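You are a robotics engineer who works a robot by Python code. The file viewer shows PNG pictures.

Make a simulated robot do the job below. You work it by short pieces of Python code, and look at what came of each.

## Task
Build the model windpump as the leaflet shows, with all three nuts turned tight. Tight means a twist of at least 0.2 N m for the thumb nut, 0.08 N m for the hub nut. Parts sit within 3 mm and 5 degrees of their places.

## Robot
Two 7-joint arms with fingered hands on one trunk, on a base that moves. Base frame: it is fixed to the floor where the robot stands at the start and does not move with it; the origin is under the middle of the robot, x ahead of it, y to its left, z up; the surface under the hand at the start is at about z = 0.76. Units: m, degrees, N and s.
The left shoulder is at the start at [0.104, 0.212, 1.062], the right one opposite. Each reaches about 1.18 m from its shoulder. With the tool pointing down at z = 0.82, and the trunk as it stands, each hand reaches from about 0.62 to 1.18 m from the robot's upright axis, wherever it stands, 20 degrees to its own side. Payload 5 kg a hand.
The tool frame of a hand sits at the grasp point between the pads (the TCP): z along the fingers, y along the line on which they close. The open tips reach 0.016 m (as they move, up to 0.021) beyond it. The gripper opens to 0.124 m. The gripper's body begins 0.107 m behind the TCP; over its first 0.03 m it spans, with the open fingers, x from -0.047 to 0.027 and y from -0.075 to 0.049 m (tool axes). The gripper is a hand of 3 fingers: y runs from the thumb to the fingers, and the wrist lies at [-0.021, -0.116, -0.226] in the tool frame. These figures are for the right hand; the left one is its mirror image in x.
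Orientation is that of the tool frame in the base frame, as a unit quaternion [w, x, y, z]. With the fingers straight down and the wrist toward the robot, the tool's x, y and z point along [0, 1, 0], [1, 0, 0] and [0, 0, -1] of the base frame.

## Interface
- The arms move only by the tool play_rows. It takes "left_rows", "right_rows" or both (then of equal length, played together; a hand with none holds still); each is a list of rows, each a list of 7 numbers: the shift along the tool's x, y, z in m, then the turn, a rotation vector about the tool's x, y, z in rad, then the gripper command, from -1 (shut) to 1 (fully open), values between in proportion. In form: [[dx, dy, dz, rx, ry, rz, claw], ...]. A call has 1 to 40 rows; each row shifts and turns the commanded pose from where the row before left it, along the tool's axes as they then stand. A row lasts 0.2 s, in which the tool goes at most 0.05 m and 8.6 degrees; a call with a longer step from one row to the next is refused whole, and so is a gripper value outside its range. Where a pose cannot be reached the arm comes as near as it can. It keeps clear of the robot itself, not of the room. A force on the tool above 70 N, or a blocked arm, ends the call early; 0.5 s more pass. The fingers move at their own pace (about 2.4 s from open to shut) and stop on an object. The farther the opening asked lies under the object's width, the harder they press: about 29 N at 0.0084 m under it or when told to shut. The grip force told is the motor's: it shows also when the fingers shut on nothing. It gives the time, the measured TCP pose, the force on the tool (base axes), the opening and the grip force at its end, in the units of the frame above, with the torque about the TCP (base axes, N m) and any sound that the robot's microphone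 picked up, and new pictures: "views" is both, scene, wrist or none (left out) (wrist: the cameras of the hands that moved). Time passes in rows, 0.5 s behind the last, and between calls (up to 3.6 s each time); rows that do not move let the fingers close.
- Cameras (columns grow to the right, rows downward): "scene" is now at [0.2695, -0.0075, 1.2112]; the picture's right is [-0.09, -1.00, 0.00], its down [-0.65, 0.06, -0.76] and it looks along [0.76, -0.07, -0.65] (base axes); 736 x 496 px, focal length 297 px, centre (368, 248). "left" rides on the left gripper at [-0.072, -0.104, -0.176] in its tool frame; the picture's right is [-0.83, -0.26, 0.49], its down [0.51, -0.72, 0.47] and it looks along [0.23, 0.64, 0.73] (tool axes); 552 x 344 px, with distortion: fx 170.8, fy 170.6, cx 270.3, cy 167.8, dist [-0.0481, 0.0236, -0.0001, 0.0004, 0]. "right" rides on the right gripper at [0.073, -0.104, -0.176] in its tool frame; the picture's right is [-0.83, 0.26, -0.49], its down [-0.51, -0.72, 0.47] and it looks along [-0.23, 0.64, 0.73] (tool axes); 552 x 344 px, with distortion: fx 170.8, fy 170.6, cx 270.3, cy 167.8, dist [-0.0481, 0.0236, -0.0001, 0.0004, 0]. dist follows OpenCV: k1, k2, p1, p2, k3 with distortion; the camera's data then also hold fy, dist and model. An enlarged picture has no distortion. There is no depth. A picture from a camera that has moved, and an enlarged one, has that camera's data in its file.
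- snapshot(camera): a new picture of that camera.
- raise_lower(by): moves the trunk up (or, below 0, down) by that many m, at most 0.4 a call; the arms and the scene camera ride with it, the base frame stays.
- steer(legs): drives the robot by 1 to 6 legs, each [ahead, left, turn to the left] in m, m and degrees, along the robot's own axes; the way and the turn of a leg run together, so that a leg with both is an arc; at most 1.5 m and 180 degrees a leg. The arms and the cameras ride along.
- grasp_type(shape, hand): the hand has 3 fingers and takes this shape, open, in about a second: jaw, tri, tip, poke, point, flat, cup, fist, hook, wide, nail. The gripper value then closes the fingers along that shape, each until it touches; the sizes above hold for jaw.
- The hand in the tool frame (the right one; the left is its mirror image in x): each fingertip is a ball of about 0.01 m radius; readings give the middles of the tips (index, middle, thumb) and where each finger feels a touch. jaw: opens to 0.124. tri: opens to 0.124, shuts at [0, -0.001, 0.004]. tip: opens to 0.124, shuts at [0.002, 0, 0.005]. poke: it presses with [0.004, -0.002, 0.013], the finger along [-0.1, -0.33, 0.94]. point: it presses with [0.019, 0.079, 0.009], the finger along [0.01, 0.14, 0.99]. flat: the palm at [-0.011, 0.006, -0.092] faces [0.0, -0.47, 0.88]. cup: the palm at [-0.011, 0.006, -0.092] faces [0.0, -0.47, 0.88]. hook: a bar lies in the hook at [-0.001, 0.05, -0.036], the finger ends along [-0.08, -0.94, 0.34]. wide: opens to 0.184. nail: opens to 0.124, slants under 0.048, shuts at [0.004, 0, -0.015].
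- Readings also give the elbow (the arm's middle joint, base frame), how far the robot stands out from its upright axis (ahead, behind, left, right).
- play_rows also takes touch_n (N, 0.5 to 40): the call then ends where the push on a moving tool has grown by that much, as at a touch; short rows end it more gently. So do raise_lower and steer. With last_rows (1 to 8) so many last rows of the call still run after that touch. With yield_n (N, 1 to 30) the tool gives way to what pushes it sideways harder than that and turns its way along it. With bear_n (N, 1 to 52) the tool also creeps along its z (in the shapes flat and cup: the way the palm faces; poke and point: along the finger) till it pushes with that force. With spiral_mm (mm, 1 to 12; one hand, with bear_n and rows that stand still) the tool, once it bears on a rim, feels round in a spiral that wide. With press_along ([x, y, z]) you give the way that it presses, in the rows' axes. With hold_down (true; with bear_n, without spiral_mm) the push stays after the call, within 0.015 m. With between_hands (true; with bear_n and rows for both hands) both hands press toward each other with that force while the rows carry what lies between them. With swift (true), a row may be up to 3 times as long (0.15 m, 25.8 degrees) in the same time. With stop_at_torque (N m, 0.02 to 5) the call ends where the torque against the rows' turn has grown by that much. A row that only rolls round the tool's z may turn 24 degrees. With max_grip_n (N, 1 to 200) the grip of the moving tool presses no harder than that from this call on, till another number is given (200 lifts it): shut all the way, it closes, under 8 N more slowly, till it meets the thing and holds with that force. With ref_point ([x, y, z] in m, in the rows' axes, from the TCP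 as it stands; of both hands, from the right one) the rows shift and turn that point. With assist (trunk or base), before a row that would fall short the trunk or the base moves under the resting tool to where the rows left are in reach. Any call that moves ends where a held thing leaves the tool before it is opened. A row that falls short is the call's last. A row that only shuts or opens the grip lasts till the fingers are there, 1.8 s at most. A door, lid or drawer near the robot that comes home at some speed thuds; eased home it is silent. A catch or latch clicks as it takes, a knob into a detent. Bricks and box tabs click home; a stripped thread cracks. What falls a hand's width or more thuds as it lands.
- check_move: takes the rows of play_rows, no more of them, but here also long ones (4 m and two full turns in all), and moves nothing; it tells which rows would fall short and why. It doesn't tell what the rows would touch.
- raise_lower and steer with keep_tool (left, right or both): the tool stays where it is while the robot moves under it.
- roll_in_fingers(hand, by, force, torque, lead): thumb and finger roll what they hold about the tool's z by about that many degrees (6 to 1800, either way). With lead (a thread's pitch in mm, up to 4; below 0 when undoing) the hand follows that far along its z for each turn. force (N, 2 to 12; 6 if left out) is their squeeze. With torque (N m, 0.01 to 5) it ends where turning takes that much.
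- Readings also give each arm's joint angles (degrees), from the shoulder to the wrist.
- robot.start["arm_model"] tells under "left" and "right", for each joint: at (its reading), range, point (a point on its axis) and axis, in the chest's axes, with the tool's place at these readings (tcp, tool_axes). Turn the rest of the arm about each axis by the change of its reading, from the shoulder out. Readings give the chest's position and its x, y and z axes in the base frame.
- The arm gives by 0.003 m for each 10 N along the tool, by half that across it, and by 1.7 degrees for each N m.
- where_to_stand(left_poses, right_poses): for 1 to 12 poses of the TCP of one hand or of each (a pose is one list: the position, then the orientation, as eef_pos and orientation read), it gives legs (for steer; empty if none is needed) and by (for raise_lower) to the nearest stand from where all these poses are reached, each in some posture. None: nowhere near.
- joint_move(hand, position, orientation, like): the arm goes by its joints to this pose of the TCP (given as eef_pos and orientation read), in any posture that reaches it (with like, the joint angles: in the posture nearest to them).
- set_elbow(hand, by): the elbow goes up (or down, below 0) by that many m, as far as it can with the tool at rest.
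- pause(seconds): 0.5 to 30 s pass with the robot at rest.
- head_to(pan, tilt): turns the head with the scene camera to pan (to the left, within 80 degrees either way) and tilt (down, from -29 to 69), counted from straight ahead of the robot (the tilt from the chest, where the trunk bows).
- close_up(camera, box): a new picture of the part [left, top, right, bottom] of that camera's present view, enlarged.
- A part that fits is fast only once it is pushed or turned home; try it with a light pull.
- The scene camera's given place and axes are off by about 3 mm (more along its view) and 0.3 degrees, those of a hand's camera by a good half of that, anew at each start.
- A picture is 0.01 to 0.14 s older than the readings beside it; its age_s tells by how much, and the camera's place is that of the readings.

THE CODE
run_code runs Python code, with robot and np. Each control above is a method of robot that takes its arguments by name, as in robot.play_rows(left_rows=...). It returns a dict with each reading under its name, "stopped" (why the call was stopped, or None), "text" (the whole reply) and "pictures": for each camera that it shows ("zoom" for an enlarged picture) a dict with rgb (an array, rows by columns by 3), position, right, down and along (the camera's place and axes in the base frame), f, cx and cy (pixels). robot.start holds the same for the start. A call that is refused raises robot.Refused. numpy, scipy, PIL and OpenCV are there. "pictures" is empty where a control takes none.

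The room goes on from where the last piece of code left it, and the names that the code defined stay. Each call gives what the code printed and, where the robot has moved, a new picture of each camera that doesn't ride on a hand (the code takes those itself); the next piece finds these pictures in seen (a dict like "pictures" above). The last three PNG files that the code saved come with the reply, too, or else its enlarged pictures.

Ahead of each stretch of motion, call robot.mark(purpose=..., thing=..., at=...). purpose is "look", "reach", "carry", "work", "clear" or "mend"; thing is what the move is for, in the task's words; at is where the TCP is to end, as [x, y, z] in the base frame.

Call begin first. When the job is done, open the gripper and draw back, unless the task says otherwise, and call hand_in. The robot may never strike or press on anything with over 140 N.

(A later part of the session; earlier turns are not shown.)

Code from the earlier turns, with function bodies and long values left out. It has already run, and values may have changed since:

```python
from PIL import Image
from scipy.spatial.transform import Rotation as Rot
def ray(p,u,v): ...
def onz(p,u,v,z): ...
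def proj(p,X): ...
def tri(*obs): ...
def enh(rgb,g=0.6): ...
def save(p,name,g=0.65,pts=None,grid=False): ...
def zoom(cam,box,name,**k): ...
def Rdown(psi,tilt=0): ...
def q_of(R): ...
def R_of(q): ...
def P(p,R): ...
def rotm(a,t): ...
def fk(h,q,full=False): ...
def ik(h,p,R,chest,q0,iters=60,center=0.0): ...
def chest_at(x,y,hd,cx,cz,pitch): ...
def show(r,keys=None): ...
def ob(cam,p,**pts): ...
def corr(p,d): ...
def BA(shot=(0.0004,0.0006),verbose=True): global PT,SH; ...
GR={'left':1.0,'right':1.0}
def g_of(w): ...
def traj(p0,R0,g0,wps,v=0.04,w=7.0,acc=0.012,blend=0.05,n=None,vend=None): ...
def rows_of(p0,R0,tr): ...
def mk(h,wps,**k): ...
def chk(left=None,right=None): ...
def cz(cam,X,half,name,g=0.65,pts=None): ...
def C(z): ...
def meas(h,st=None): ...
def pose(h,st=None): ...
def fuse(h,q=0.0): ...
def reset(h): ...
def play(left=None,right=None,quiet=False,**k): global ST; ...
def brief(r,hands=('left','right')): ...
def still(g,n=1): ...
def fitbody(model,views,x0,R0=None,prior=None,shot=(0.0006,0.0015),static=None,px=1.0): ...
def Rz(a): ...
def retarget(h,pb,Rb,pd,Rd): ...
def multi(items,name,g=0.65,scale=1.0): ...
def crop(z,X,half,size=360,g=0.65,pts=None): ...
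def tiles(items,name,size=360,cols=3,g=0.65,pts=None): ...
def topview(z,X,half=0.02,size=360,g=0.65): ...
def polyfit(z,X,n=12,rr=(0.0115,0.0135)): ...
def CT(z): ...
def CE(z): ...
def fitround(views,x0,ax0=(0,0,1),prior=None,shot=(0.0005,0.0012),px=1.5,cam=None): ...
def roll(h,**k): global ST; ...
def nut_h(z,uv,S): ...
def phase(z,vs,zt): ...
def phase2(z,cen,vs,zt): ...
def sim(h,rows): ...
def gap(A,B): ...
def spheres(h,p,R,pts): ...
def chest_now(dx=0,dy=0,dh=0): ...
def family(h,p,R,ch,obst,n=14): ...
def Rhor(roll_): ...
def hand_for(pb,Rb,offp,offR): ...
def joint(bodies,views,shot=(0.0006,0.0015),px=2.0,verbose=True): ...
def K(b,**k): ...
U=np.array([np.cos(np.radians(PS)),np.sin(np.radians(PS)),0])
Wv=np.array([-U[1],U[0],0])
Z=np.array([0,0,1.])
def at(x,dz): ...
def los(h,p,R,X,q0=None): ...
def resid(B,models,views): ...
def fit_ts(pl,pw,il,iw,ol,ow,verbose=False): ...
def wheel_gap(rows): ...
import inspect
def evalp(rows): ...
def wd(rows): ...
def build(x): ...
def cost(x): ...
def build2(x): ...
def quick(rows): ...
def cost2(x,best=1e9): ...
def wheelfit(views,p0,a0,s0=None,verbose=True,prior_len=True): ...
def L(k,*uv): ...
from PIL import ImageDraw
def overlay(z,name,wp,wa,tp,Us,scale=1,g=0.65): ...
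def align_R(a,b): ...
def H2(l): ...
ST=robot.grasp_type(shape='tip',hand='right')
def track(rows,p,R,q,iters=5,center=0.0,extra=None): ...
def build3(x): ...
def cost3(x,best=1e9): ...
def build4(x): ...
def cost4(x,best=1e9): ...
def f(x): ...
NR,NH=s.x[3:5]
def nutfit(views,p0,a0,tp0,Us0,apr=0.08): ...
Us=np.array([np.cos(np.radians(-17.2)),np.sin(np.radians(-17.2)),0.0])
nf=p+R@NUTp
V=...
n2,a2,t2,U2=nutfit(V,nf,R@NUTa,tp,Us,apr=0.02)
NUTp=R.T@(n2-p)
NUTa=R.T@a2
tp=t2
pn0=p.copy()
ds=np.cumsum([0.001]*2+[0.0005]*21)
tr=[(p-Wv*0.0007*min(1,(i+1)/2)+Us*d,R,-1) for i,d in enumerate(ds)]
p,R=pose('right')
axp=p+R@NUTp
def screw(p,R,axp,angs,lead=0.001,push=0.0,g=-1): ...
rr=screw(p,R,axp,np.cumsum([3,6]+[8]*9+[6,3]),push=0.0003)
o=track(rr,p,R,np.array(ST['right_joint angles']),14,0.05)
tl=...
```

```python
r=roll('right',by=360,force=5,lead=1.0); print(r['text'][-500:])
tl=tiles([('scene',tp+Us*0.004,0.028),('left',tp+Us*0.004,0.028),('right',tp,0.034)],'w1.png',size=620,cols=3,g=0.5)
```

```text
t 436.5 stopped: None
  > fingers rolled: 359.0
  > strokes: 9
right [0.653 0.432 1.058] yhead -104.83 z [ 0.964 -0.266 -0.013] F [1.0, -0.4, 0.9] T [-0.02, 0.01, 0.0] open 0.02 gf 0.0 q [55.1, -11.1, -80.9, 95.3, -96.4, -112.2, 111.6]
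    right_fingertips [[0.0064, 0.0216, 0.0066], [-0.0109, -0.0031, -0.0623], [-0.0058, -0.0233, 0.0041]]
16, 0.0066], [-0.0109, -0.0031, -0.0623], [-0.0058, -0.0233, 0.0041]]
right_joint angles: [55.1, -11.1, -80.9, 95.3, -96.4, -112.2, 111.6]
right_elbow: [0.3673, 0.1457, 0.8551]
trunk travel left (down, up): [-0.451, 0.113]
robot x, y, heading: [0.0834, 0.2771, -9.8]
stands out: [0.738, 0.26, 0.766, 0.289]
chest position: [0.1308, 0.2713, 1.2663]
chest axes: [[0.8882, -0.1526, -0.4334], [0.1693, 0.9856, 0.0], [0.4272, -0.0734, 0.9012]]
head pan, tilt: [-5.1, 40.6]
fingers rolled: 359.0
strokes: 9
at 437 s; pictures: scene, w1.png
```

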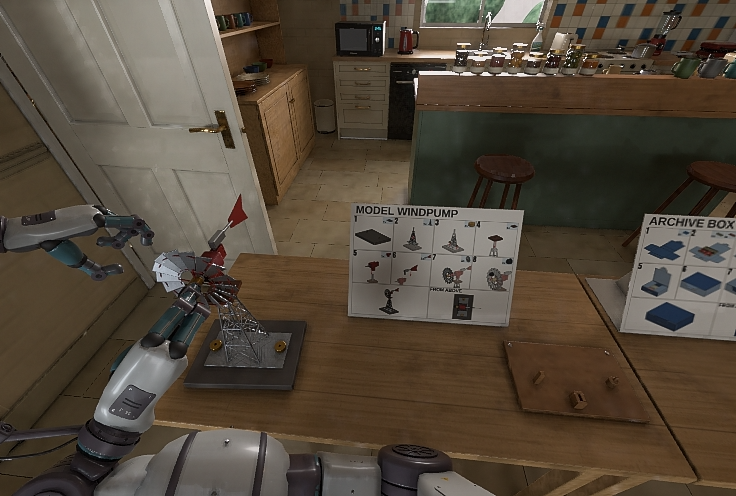

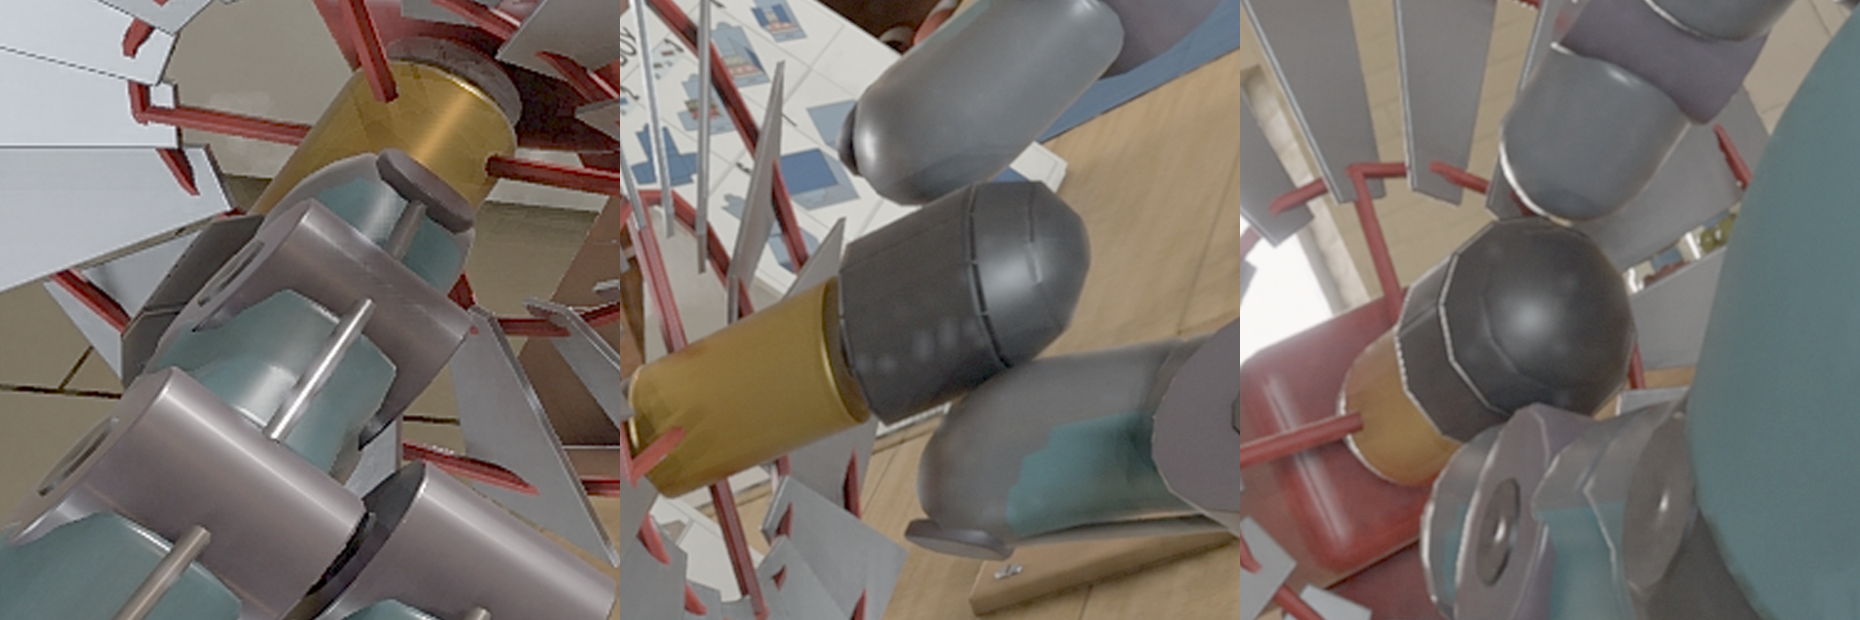

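```python
for q,px_ in zip(tl,(2.8,2.3,2.8)): q['px']=px_
p,R=pose('right')
V=[(tl[0],L('b',(420,62),(470,85),(505,115),(517,145))+L('sil',(320,125),(490,205))+L('nf',(225,220),(260,216))+L('ns',(175,270),(150,305))),
 (tl[1],L('nt',(975,183),(970,230),(975,280),(990,335),(1012,370))+L('nf',(848,245),(840,280),(843,330),(862,390),(885,423))+L('ns',(890,226),(940,200),(920,412),(970,388))+L('sil',(700,335),(790,294),(720,478),(820,441))+L('f',(828,320),(838,375),(860,420))+L('b',(628,420),(645,480))),
 (tl[2],L('nt',(1442,300),(1450,260),(1480,225),(1455,355),(1475,395),(1505,413))+L('nf',(1398,330),(1402,385),(1425,420),(1455,440),(1415,285))+L('b',(1340,400),(1350,450),(1400,485),(1345,370)))]
n3,a3,t3,U3=nutfit(V,tp+Us*0.0095,Us,tp,Us,apr=0.04); print('in tool',R.T@(n3-p)*1000,R.T@a3, 'contact centre',R.T@(n3-a3*0.011-p)*1000,'tip moved',np.stack([U,Wv,Z])@(t3-tp)*1000)
```

```text
rms 0.85 [ 1.1 -0.6 -0.8 -0.3 -0.4  1.2  0.1  0.2 -0.  -0.3  0.  -0.6  0.2  0.4 -0.3 -0.1 -0.5  0.4 -0.   0.1 -0.5 -0.1 -0.  -1.1  0.7  0.1 -0.7  0.6 -1.8 -0.9 -0.2  2.3  3.1 -0.4  0.5  1.1 -1.1  1.3  0.2
 -0.8  0.8  0.6 -0.4 -0.6 -0.8  0.4 -0.1  0.1]
nut [ 668.9  432.9 1059.6] (np.float64(-19.2), np.float64(-0.4)) sd [1.006 0.626]  tip [ 660.   433.8 1059.4] (np.float64(-16.4), np.float64(0.2)) sd [0.971 0.49 ]
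face-tip (U,W,Z) mm [8.785 1.565 0.24 ] rel sd [0.473 0.651 0.361] dims [-0.084  0.121  0.01  -0.003  0.018  0.054]
in tool [ 4.579 -2.346 15.536] [-0.039  0.052  0.998] contact centre [ 5.009 -2.923  4.559] tip moved [ 0.223  1.967 -0.253]
at 437 s; pictures: none, as the robot has not moved
```

```python
print(R.T@Wv,R.T@Z)
z=cz('right',p+R@[0,0,0.006],46,'w2.png'); c=CT(z)
im=Image.fromarray(enh(z['rgb'],0.5)).resize((1104,688),Image.BICUBIC); d=ImageDraw.Draw(im)
for h in(0.0035,0.0035+NH):
    for a in np.linspace(0,6.283,37):
        u,v=(proj(c,np.array([0.0005+NR*np.cos(a),-0.001+NR*np.sin(a),h]))+0.5)*2; d.ellipse([u-2,v-2,u+2,v+2],fill=(0,255,0))
im.save('w2.png')
for k in range(3): print((proj(c,np.eye(3)[k]*0.001+[0,0,0.004])-proj(c,np.array([0,0,0.004])))*2)
zz=cz('scene',tp+Us*0.06,75,'w3.png')
```

```text
[ 0.657 -0.753  0.011] [ 0.753  0.657 -0.013]
[-7.866 -4.319]
[ 2.451 -8.121]
[-4.647  2.947]
at 437 s; pictures: w2.png, w3.png
```

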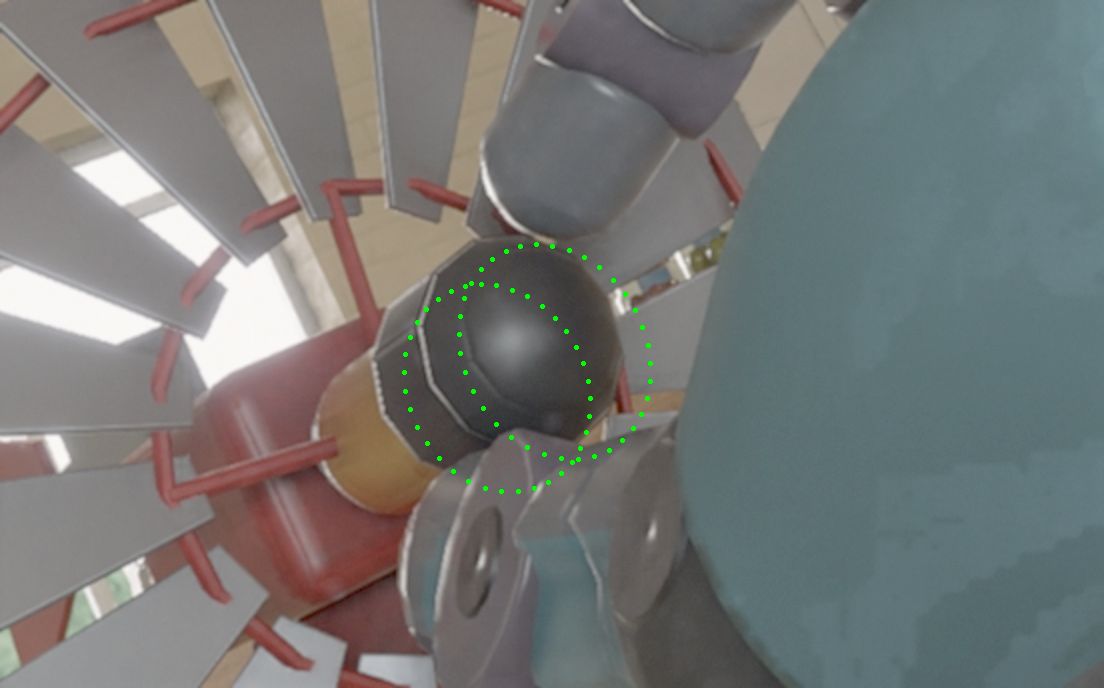

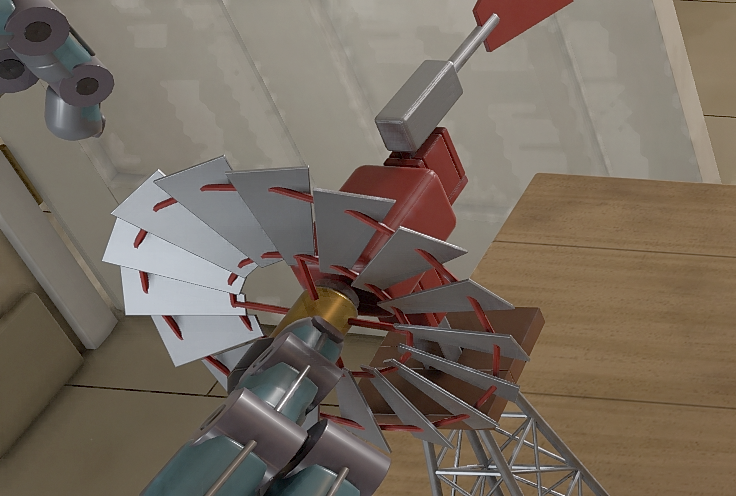

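```python
p,R=pose('right')
r=play(right=rows_of(p,R,[(p+(Wv*0.0024+Z*0.0022)*k/2,R,GR['right']) for k in(1,2)]))
r=roll('right',by=720,force=5,lead=1.0); print(r['text'][-160:])
tl=tiles([('scene',tp+Us*0.004,0.028),('left',tp+Us*0.004,0.028),('right',tp,0.034)],'w1.png',size=620,cols=3,g=0.5)
```

```text
t 437.5 stopped: None
right [0.653 0.435 1.06 ] yhead -104.83 z [ 0.964 -0.266 -0.013] F [1.1, -0.8, -0.1] T [0.0, -0.01, -0.04] open 0.0217 gf 5.4 q [55.2, -11.4, -80.8, 95.1, -96.4, -112.2, 111.5]
    right_fingertips [[0.0021, 0.0191, 0.0049], [-0.0125, -0.0042, -0.0596], [-0.0001, -0.0214, 0.0029]]
    right_touch [[0.0016, 0.0111, 0.0048], None, [-0.0008, -0.0126, 0.0043]]
    right joints allow a turn about the tool's z of [40.0, -260.0]
  est right [0.653 0.435 1.06 ] sd 0.57
t 473.6 stopped: None
  > fingers rolled: 720.0
  > strokes: 18
right [0.654 0.436 1.061] yhead -104.83 z [ 0.964 -0.266 -0.013] F [-0.8, -0.8, -0.8] T [0.01, -0.02, -0.03] open 0.022 gf 0.1 q [55.3, -11.4, -80.7, 95.0, -96.3, -112.1, 111.6]
    right_fingertips [[0.0077, 0.0228, 0.0062], [-0.0132, -0.0022, -0.051], [-0.0061, -0.0239, 0.0035]]
.2663]
chest axes: [[0.8882, -0.1526, -0.4334], [0.1693, 0.9856, 0.0], [0.4271, -0.0733, 0.9012]]
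head pan, tilt: [-5.1, 40.6]
fingers rolled: 720.0
strokes: 18
at 474 s; pictures: scene, w1.png
```

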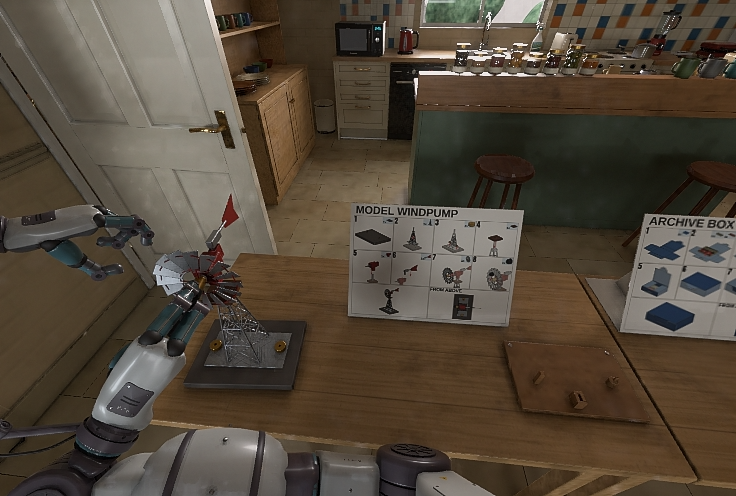

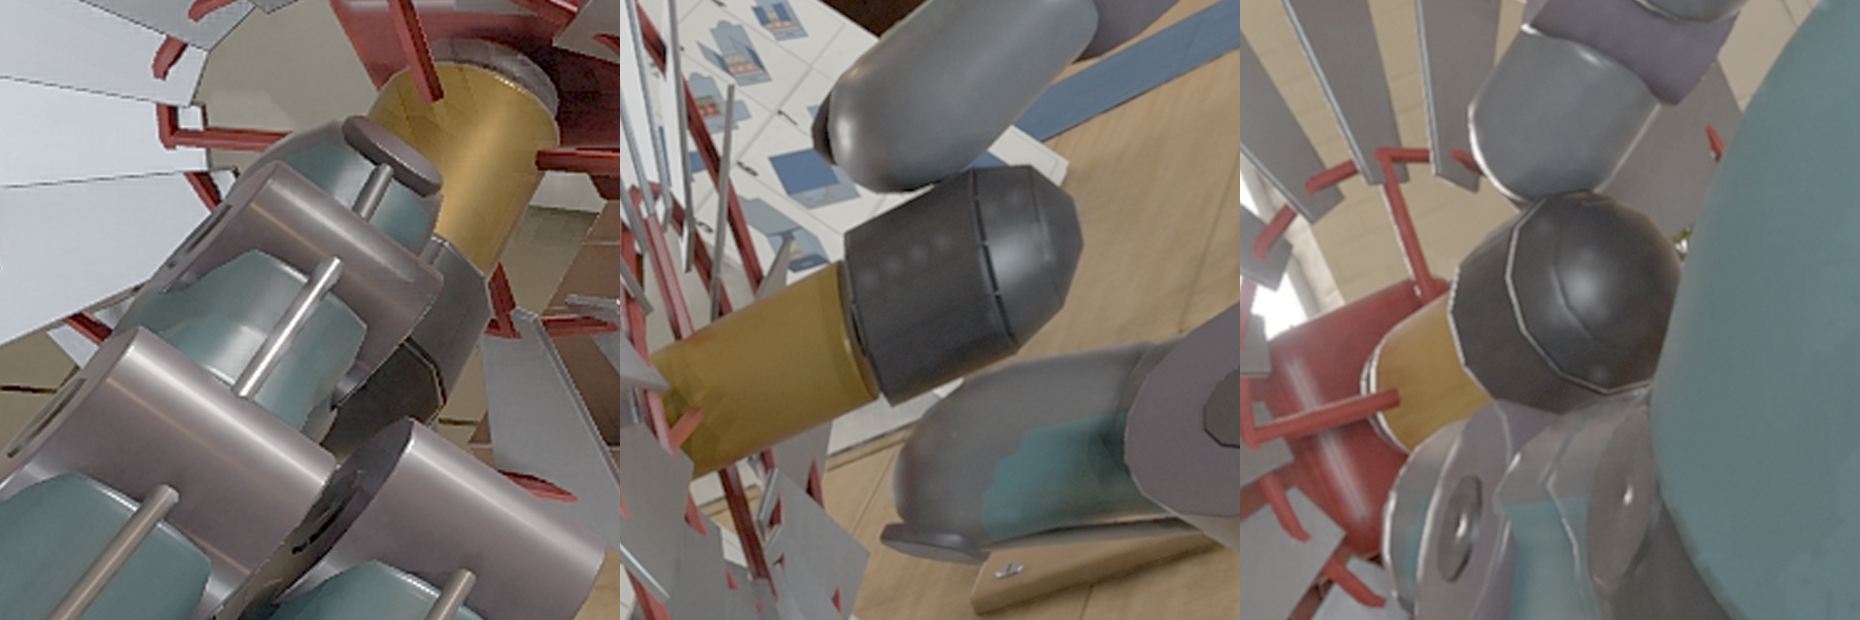

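```python
p,R=pose('right')
z=cz('right',p+R@[0,0,0.006],46,'w2.png'); c=CT(z)
im=Image.fromarray(enh(z['rgb'],0.5)).resize((1104,688),Image.BICUBIC); d=ImageDraw.Draw(im)
for h in(0.0035,0.0035+NH):
    for a in np.linspace(0,6.283,37):
        u,v=(proj(c,np.array([0.0005+NR*np.cos(a),-0.001+NR*np.sin(a),h]))+0.5)*2; d.ellipse([u-2,v-2,u+2,v+2],fill=(0,255,0))
im.save('w2.png')
zl=cz('left',tp+Us*0.012,46,'w3.png'); Image.fromarray(enh(zl['rgb'],0.5)).resize((1380,860),Image.BICUBIC).save('w3.png')
zz=cz('scene',tp+Us*0.06,75,'w4.png')
```

```text
at 474 s; pictures: w2.png, w3.png, w4.png
```

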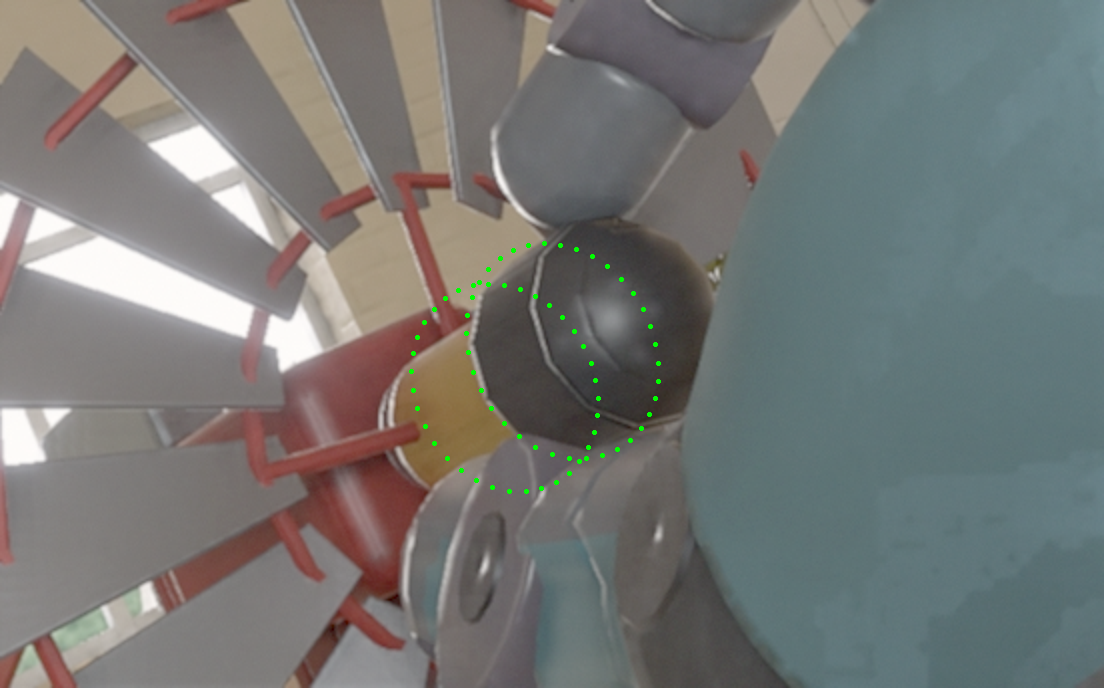

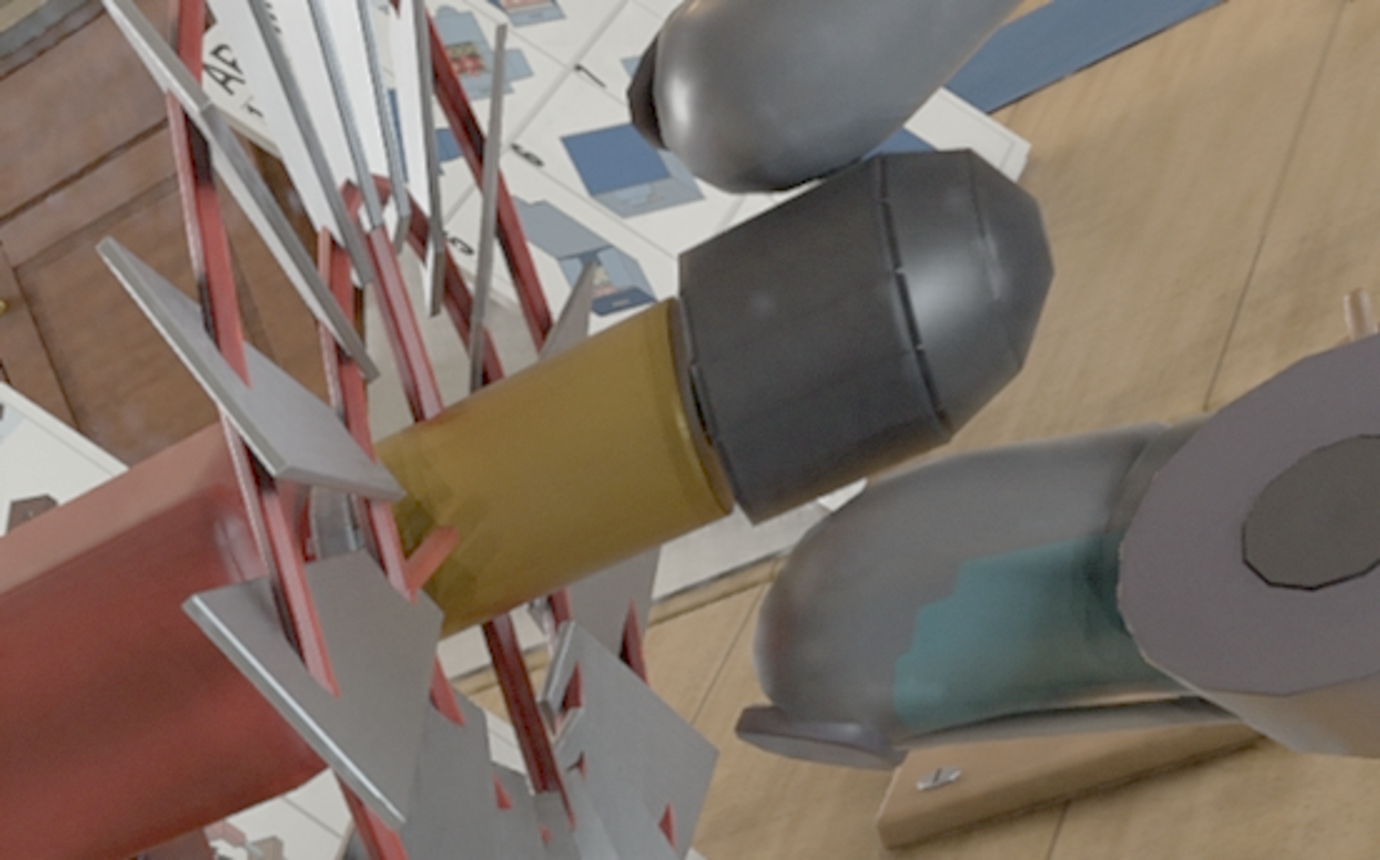

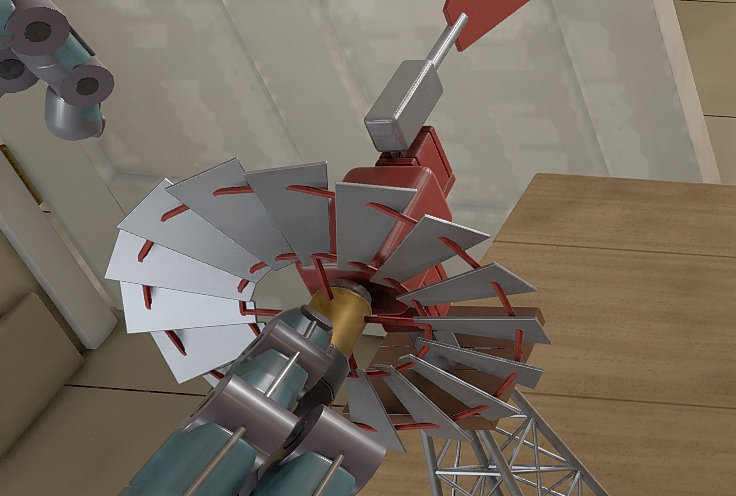

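```python
p,R=pose('right'); Us=U.copy()
pc=p+R@np.array([0.0005,-0.001,0.004]); T0=np.array([0.6592,0.4305,1.0597]); print('pinch vs neutral axis',np.stack([U,Wv,Z])@(pc-T0)*1000)
go=g_of(0.03)
rows=rows_of(p,R,[(p-Wv*0.002,R,go),(p-Wv*0.0045,R,go),(p-Wv*0.0065,R,go)])+[[0,0,0,0,0,0,-1]]+still(-1,2)
r=play(right=rows,max_grip_n=9)
p,R=pose('right')
z=cz('right',p+R@[0,0,0.006],46,'w2.png'); c=CT(z)
im=Image.fromarray(enh(z['rgb'],0.5)).resize((1104,688),Image.BICUBIC); d=ImageDraw.Draw(im)
for h in(0.0015,0.0015+NH):
    for a in np.linspace(0,6.283,37):
        u,v=(proj(c,np.array([0.0005+NR*np.cos(a),-0.001+NR*np.sin(a),h]))+0.5)*2; d.ellipse([u-2,v-2,u+2,v+2],fill=(0,255,0))
im.save('w2.png')
zl=cz('left',tp+Us*0.012,46,'w3.png',g=0.5)
```

```text
pinch vs neutral axis [-2.057  5.108  0.769]
t 476.1 stopped: None
right [0.654 0.43  1.061] yhead -104.88 z [ 0.964 -0.266 -0.011] F [0.6, 0.1, 1.1] T [-0.03, -0.04, 0.0] open 0.0165 gf 8.5 q [55.5, -10.7, -81.0, 95.7, -95.9, -112.5, 111.4]
    right_mean force [1.15, -0.5, 0.28]
    right_fingertips [[0.0014, 0.0184, 0.0045], [-0.0127, -0.0041, -0.0682], [0.0003, -0.0186, 0.0043]]
    right_touch [[-0.001, 0.012, 0.005], None, [-0.0022, -0.0108, 0.0018]]
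    right joints allow a turn about the tool's z of [50.0, -270.0]
  est right [0.653 0.43  1.061] sd 0.58
at 476 s; pictures: scene, w2.png, w3.png
```

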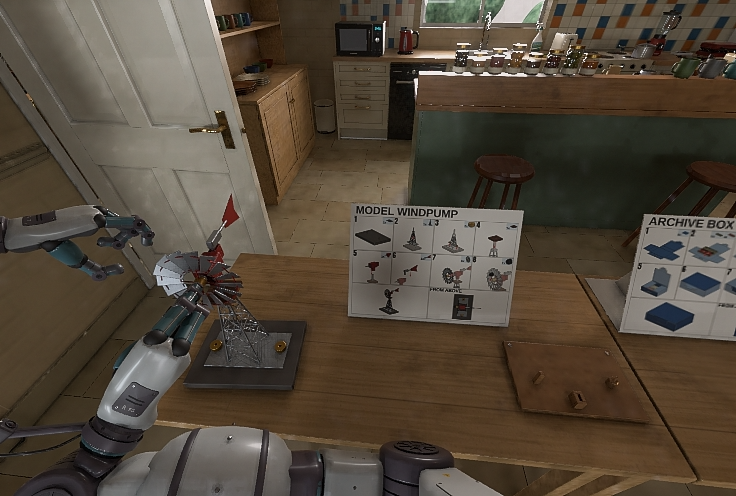

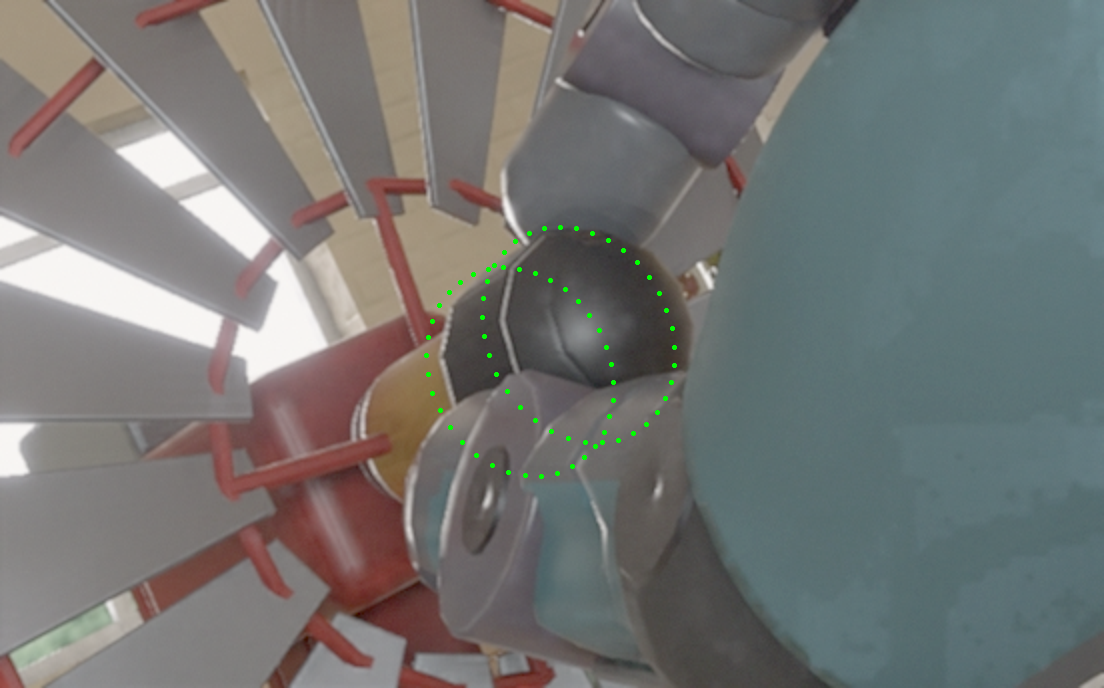

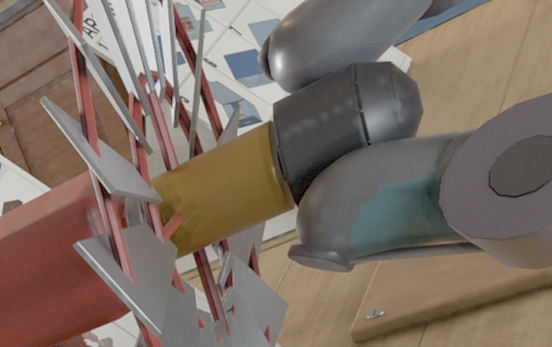

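```python
p,R=pose('right'); axp=p+R@np.array([-0.0016,0.0004,0.004])
def screw2(p,R,axp,angs,shift,lead=0.001,g=-1,nsh=5):
    tr=[]
    for i,a in enumerate(angs):
        Q=Rot.from_rotvec(Us*np.radians(a)).as_matrix(); tr.append((axp+Q@(p-axp)+Us*lead*a/360+shift*min(1,(i+1)/nsh),Q@R,g))
    return rows_of(p,R,tr)
print('axis vs neutral',np.stack([U,Wv,Z])@(axp-T0)*1000)
rr=screw2(p,R,axp,np.cumsum([2.0]*16),Wv*0.0025); chk(right=rr)
Rs0=R.copy()
r=play(right=rr,stop_at_torque=0.1)
p,R=pose('right'); print('turned',np.degrees(Rot.from_matrix(R@Rs0.T).as_rotvec()@Us),'T axis',np.array(r['right_torque'])@Us)
print(r['text'][:200]); print([l for l in r['text'].split('\n') if 'sound' in l or 'heard' in l])
tl=tiles([('scene',tp+Us*0.004,0.028),('left',tp+Us*0.004,0.028),('right',tp,0.034)],'w1.png',size=620,cols=3,g=0.5)
```

```text
axis vs neutral [-1.596 -3.298  0.214]
every row is in reach
right fingertips at the last pose, as now bent (base frame): [[0.653, 0.412, 1.066], [0.588, 0.45, 1.048], [0.662, 0.447, 1.058]]
t 482.6 stopped: None
right [0.652 0.43  1.061] yhead -105.48 z [ 0.964 -0.267 -0.003] F [1.2, 2.2, 4.1] T [-0.05, -0.01, -0.02] open 0.0165 gf 9.4 q [47.3, -19.3, -71.5, 93.2, -94.5, -115.3, 139.1]
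    right_fingertips [[0.002, 0.0171, 0.0051], [-0.0127, -0.003, -0.0712], [0.0016, -0.0174, 0.0033]]
    right_touch [[0.0009, 0.0096, 0.0055], None, [-0.0012, -0.0108, 0.0018]]
    right joints allow a turn about the tool's z of [20.0, -300.0]
  est right [0.653 0.431 1.061] sd 0.49
turned 32.033061171638295 T axis -0.04526581117485593
t: 482.6
left_eef_pos: [0.838, 0.5763, 1.0193]
left_orientation: [0.234, 0.948, 0.208, 0.05]
left_force: [-0.3, -1.1, -0.4]
left_torque: [-0.02, -0.01, -0.02]
left_opening: 0.0549
left_grasp_force: 0.
[]
at 483 s; pictures: scene, w1.png
```

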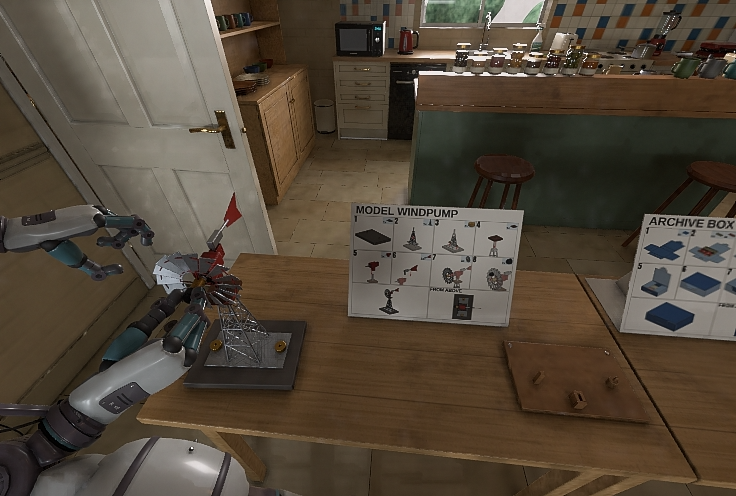

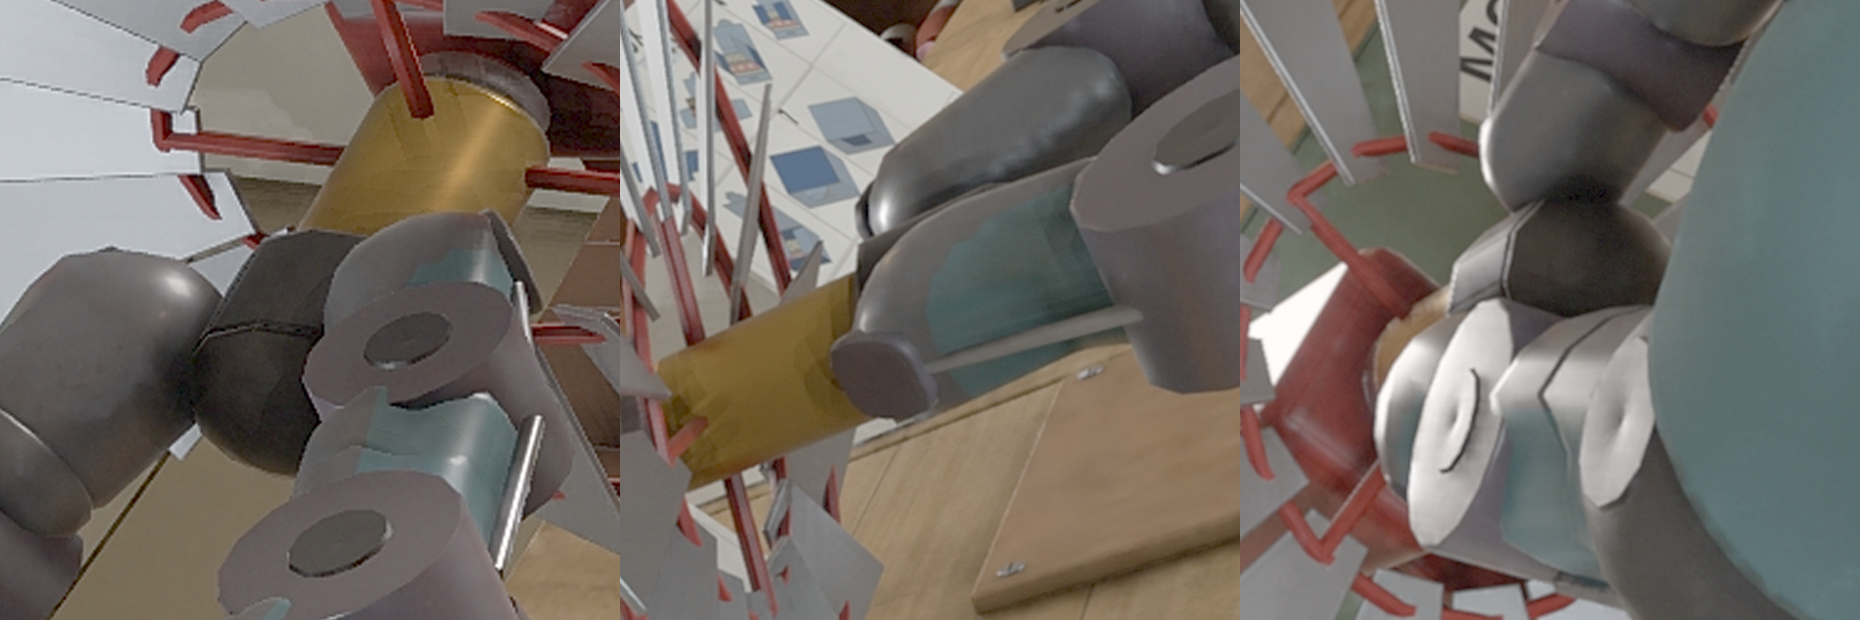

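```python
r_=robot.snapshot(camera='right'); print(list(r_.keys())[:40])
def avgT(n=12):
    Ts=[];Fs=[]
    for i in range(n):
        r_=robot.snapshot(camera='right')
        if 'right_torque' not in r_: return None
        Ts.append(r_['right_torque']); Fs.append(r_['right_force'])
    Ts=np.array(Ts);Fs=np.array(Fs); F=np.stack([U,Wv,Z]); print('t',r_.get('t'),'T',F@Ts.mean(0),'sd',Ts.std(0),'F',F@Fs.mean(0)); return Ts.mean(0),Fs.mean(0)
print(avgT())
```

```text
['stopped', 'text', 'taken', 'pictures']
None
at 483 s; pictures: none, as the robot has not moved
```

```python
p,R=pose('right')
r=play(right=rows_of(p,R,[(p+Z*0.0013,R,-1)]))
r=roll('right',by=400,force=6,lead=0.8); print(r['text'][-160:])
p,R=pose('right')
tl=tiles([('scene',tp+Us*0.004,0.028),('left',tp+Us*0.004,0.028),('right',tp,0.034)],'w1.png',size=620,cols=3,g=0.5)
```

```text
t 482.9 stopped: None
right [0.655 0.43  1.062] yhead -105.48 z [ 0.964 -0.267 -0.003] F [1.5, 1.5, 3.2] T [-0.01, -0.04, -0.03] open 0.0165 gf 9.0 q [47.3, -19.4, -71.5, 93.2, -94.5, -115.3, 139.0]
    right_fingertips [[0.002, 0.0171, 0.0051], [-0.0127, -0.003, -0.0712], [0.0016, -0.0174, 0.0033]]
    right_touch [[0.0003, 0.0098, 0.0043], None, [-0.0012, -0.0107, 0.0023]]
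    right joints allow a turn about the tool's z of [20.0, -300.0]
  est right [0.654 0.431 1.062] sd 0.44
t 503.4 stopped: None
  > fingers rolled: 399.0
  > strokes: 10
right [0.654 0.431 1.061] yhead -105.31 z [ 0.964 -0.265 -0.003] F [-1.1, 0.1, 0.1] T [0.04, 0.0, -0.03] open 0.0229 gf 0.1 q [47.3, -19.2, -71.5, 93.3, -94.4, -115.2, 139.2]
    right_fingertips [[0.0091, 0.02, 0.0052], [-0.013, -0.0028, -0.0621], [-0.0048, -0.0212, 0.0032]]
7]
chest axes: [[0.8883, -0.1526, -0.4331], [0.1693, 0.9856, -0.0001], [0.4268, -0.0733, 0.9014]]
head pan, tilt: [-5.1, 40.6]
fingers rolled: 399.0
strokes: 10
at 503 s; pictures: scene, w1.png
```

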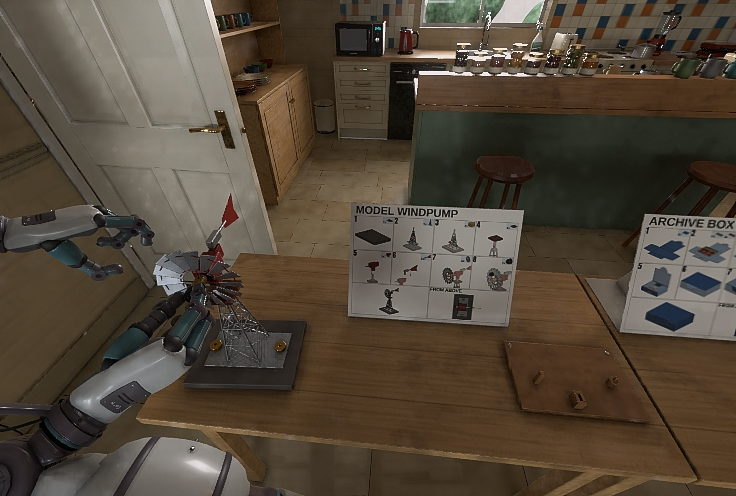

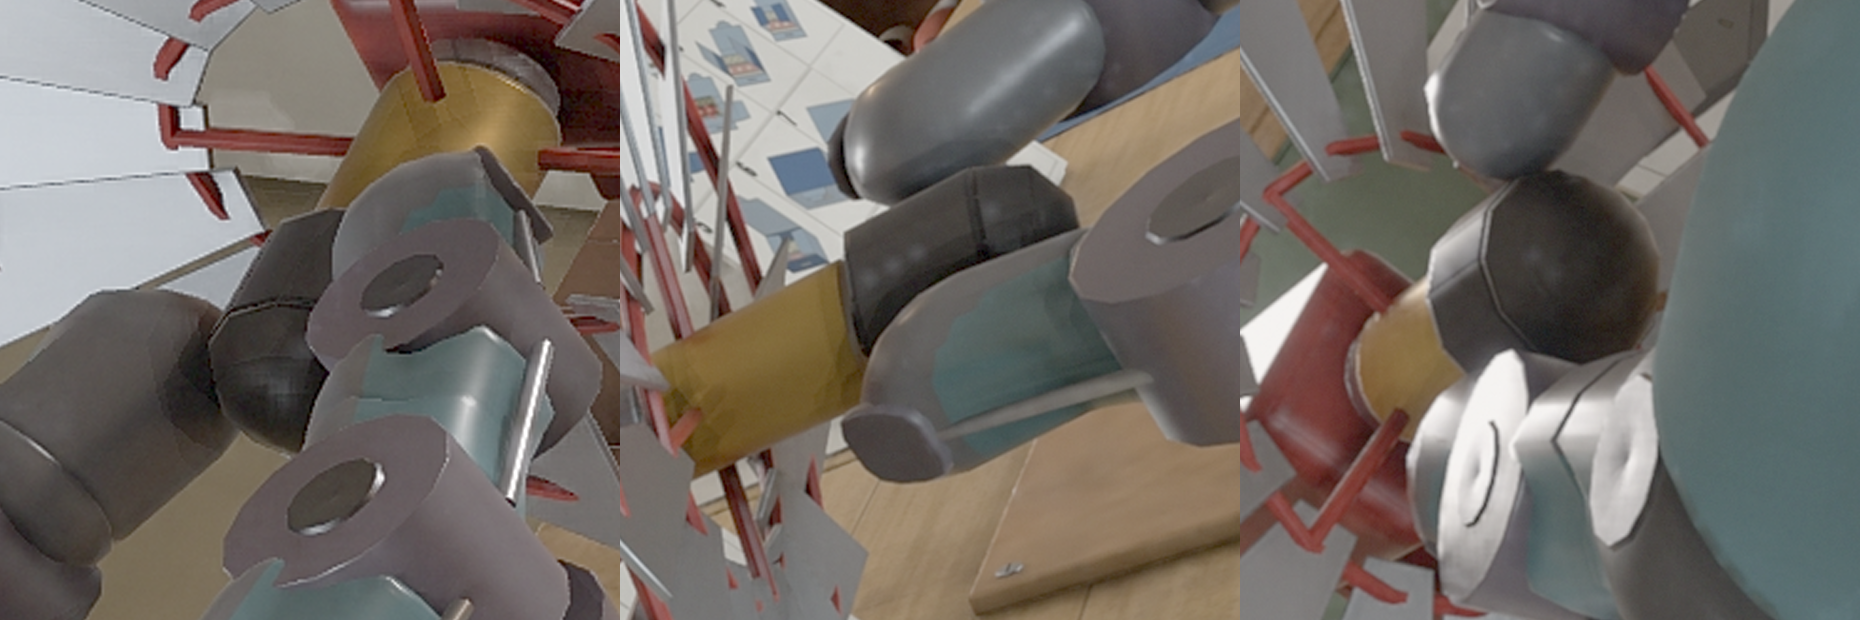

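```python
print([k for k in ST.keys()])
src=inspect.getsource(nutfit).replace("def nutfit(","def nutfit2(").replace("        f.n=len(er)\n","        f.n=len(er)\n        er+=list(np.cross(p-tp,Us)/0.00025)+list(np.cross(a,Us)/0.01)\n").replace(".002,.002,.002,.02,.01,",".005,.005,.005,.05,.03,")
exec(src)
for q,px_ in zip(tl,(2.8,2.3,2.8)): q['px']=px_
V=[(tl[0],L('b',(420,68),(470,63),(520,85),(555,120),(560,148))+L('sil',(350,145),(330,185))+L('nf',(280,222),(335,208))+L('nt',(222,315),(265,300),(315,298))+L('ns',(250,270))),
 (tl[1],L('nf',(846,235),(850,290),(862,345))+L('nt',(975,168),(977,215),(985,250))+L('ns',(900,205),(940,186))+L('sil',(700,330),(800,281),(720,462),(820,420))+L('f',(838,265),(843,330))),
 (tl[2],L('nt',(1483,260),(1490,205),(1520,175),(1495,310),(1530,350),(1655,270),(1650,330))+L('nf',(1428,290),(1433,245),(1440,340),(1460,372))+L('b',(1352,365),(1362,335),(1365,400),(1385,425)))]
p,R=pose('right')
n3,a3,t3,U3=nutfit2(V,T0+U*0.0105-Wv*0.003,U,T0-Wv*0.003,U,apr=0.06); print('face in tool',R.T@(n3-p)*1000,R.T@a3, 'contact centre',R.T@(n3-a3*0.011-p)*1000,'tip vs neutral',np.stack([U,Wv,Z])@(t3-T0)*1000, 'p',p*1000)
z=cz('right',p+R@[0,0,0.006],46,'w2.png'); c=CT(z)
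im=Image.fromarray(enh(z['rgb'],0.5)).resize((1104,688),Image.BICUBIC); d=ImageDraw.Draw(im)
for h in(0.0015,0.0015+NH):
    for a in np.linspace(0,6.283,37):
        u,v=(proj(c,np.array([0.0005+NR*np.cos(a),-0.001+NR*np.sin(a),h]))+0.5)*2; d.ellipse([u-2,v-2,u+2,v+2],fill=(0,255,0))
im.save('w2.png')
zl=cz('left',tp+Us*0.012,46,'w3.png'); Image.fromarray(enh(zl['rgb'],0.5)).resize((1380,860),Image.BICUBIC).save('w3.png')
```

```text
['stopped', 'text', 't', 'left_eef_pos', 'left_orientation', 'left_force', 'left_torque', 'left_opening', 'left_grasp_force', 'left_shape', 'left_fingertips', 'left_joint angles', 'left_elbow', 'right_eef_pos', 'right_orientation', 'right_force', 'right_torque', 'right_opening', 'right_grasp_force', 'right_shape', 'right_fingertips', 'right_joint angles', 'right_elbow', 'trunk travel left (down, up)', 'robot x, y, heading', 'stands out', 'chest position', 'chest axes', 'head pan, tilt', 'fingers rolled', 'strokes', 'pictures']
rms 0.63 [-1.3  0.4 -0.5 -0.4  0.6  0.8 -0.2  0.1 -0.7  0.4  0.1  1.3 -0.5  0.3  0.1  0.6 -0.4 -0.1 -0.7 -0.2 -0.5 -0.3 -0.3 -1.3 -0.9 -0.4  0.6 -0.8  0.2  0.5  0.5  0.4 -0.1  0.3 -0.9  1.  -0.7  0.   1.3
 -0.8  0.3  0.3]
nut [ 667.8  425.1 1060.3] (np.float64(-14.4), np.float64(-0.0)) sd [0.662 0.634]  tip [ 658.   427.8 1060.3] (np.float64(-14.4), np.float64(0.0)) sd [0.662 0.594]
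face-tip (U,W,Z) mm [10.137 -0.146 -0.037] rel sd [0.462 0.311 0.278] dims [ 0.055  0.133 -0.003  0.029  0.092 -0.186]
face in tool [-1.076  1.814 14.599] [ 0.006 -0.017  1.   ] contact centre [-1.137  1.997  3.601] tip vs neutral [-0.43  -2.928  0.614] p [ 654.2  430.9 1061.1]
at 503 s; pictures: w2.png, w3.png
```

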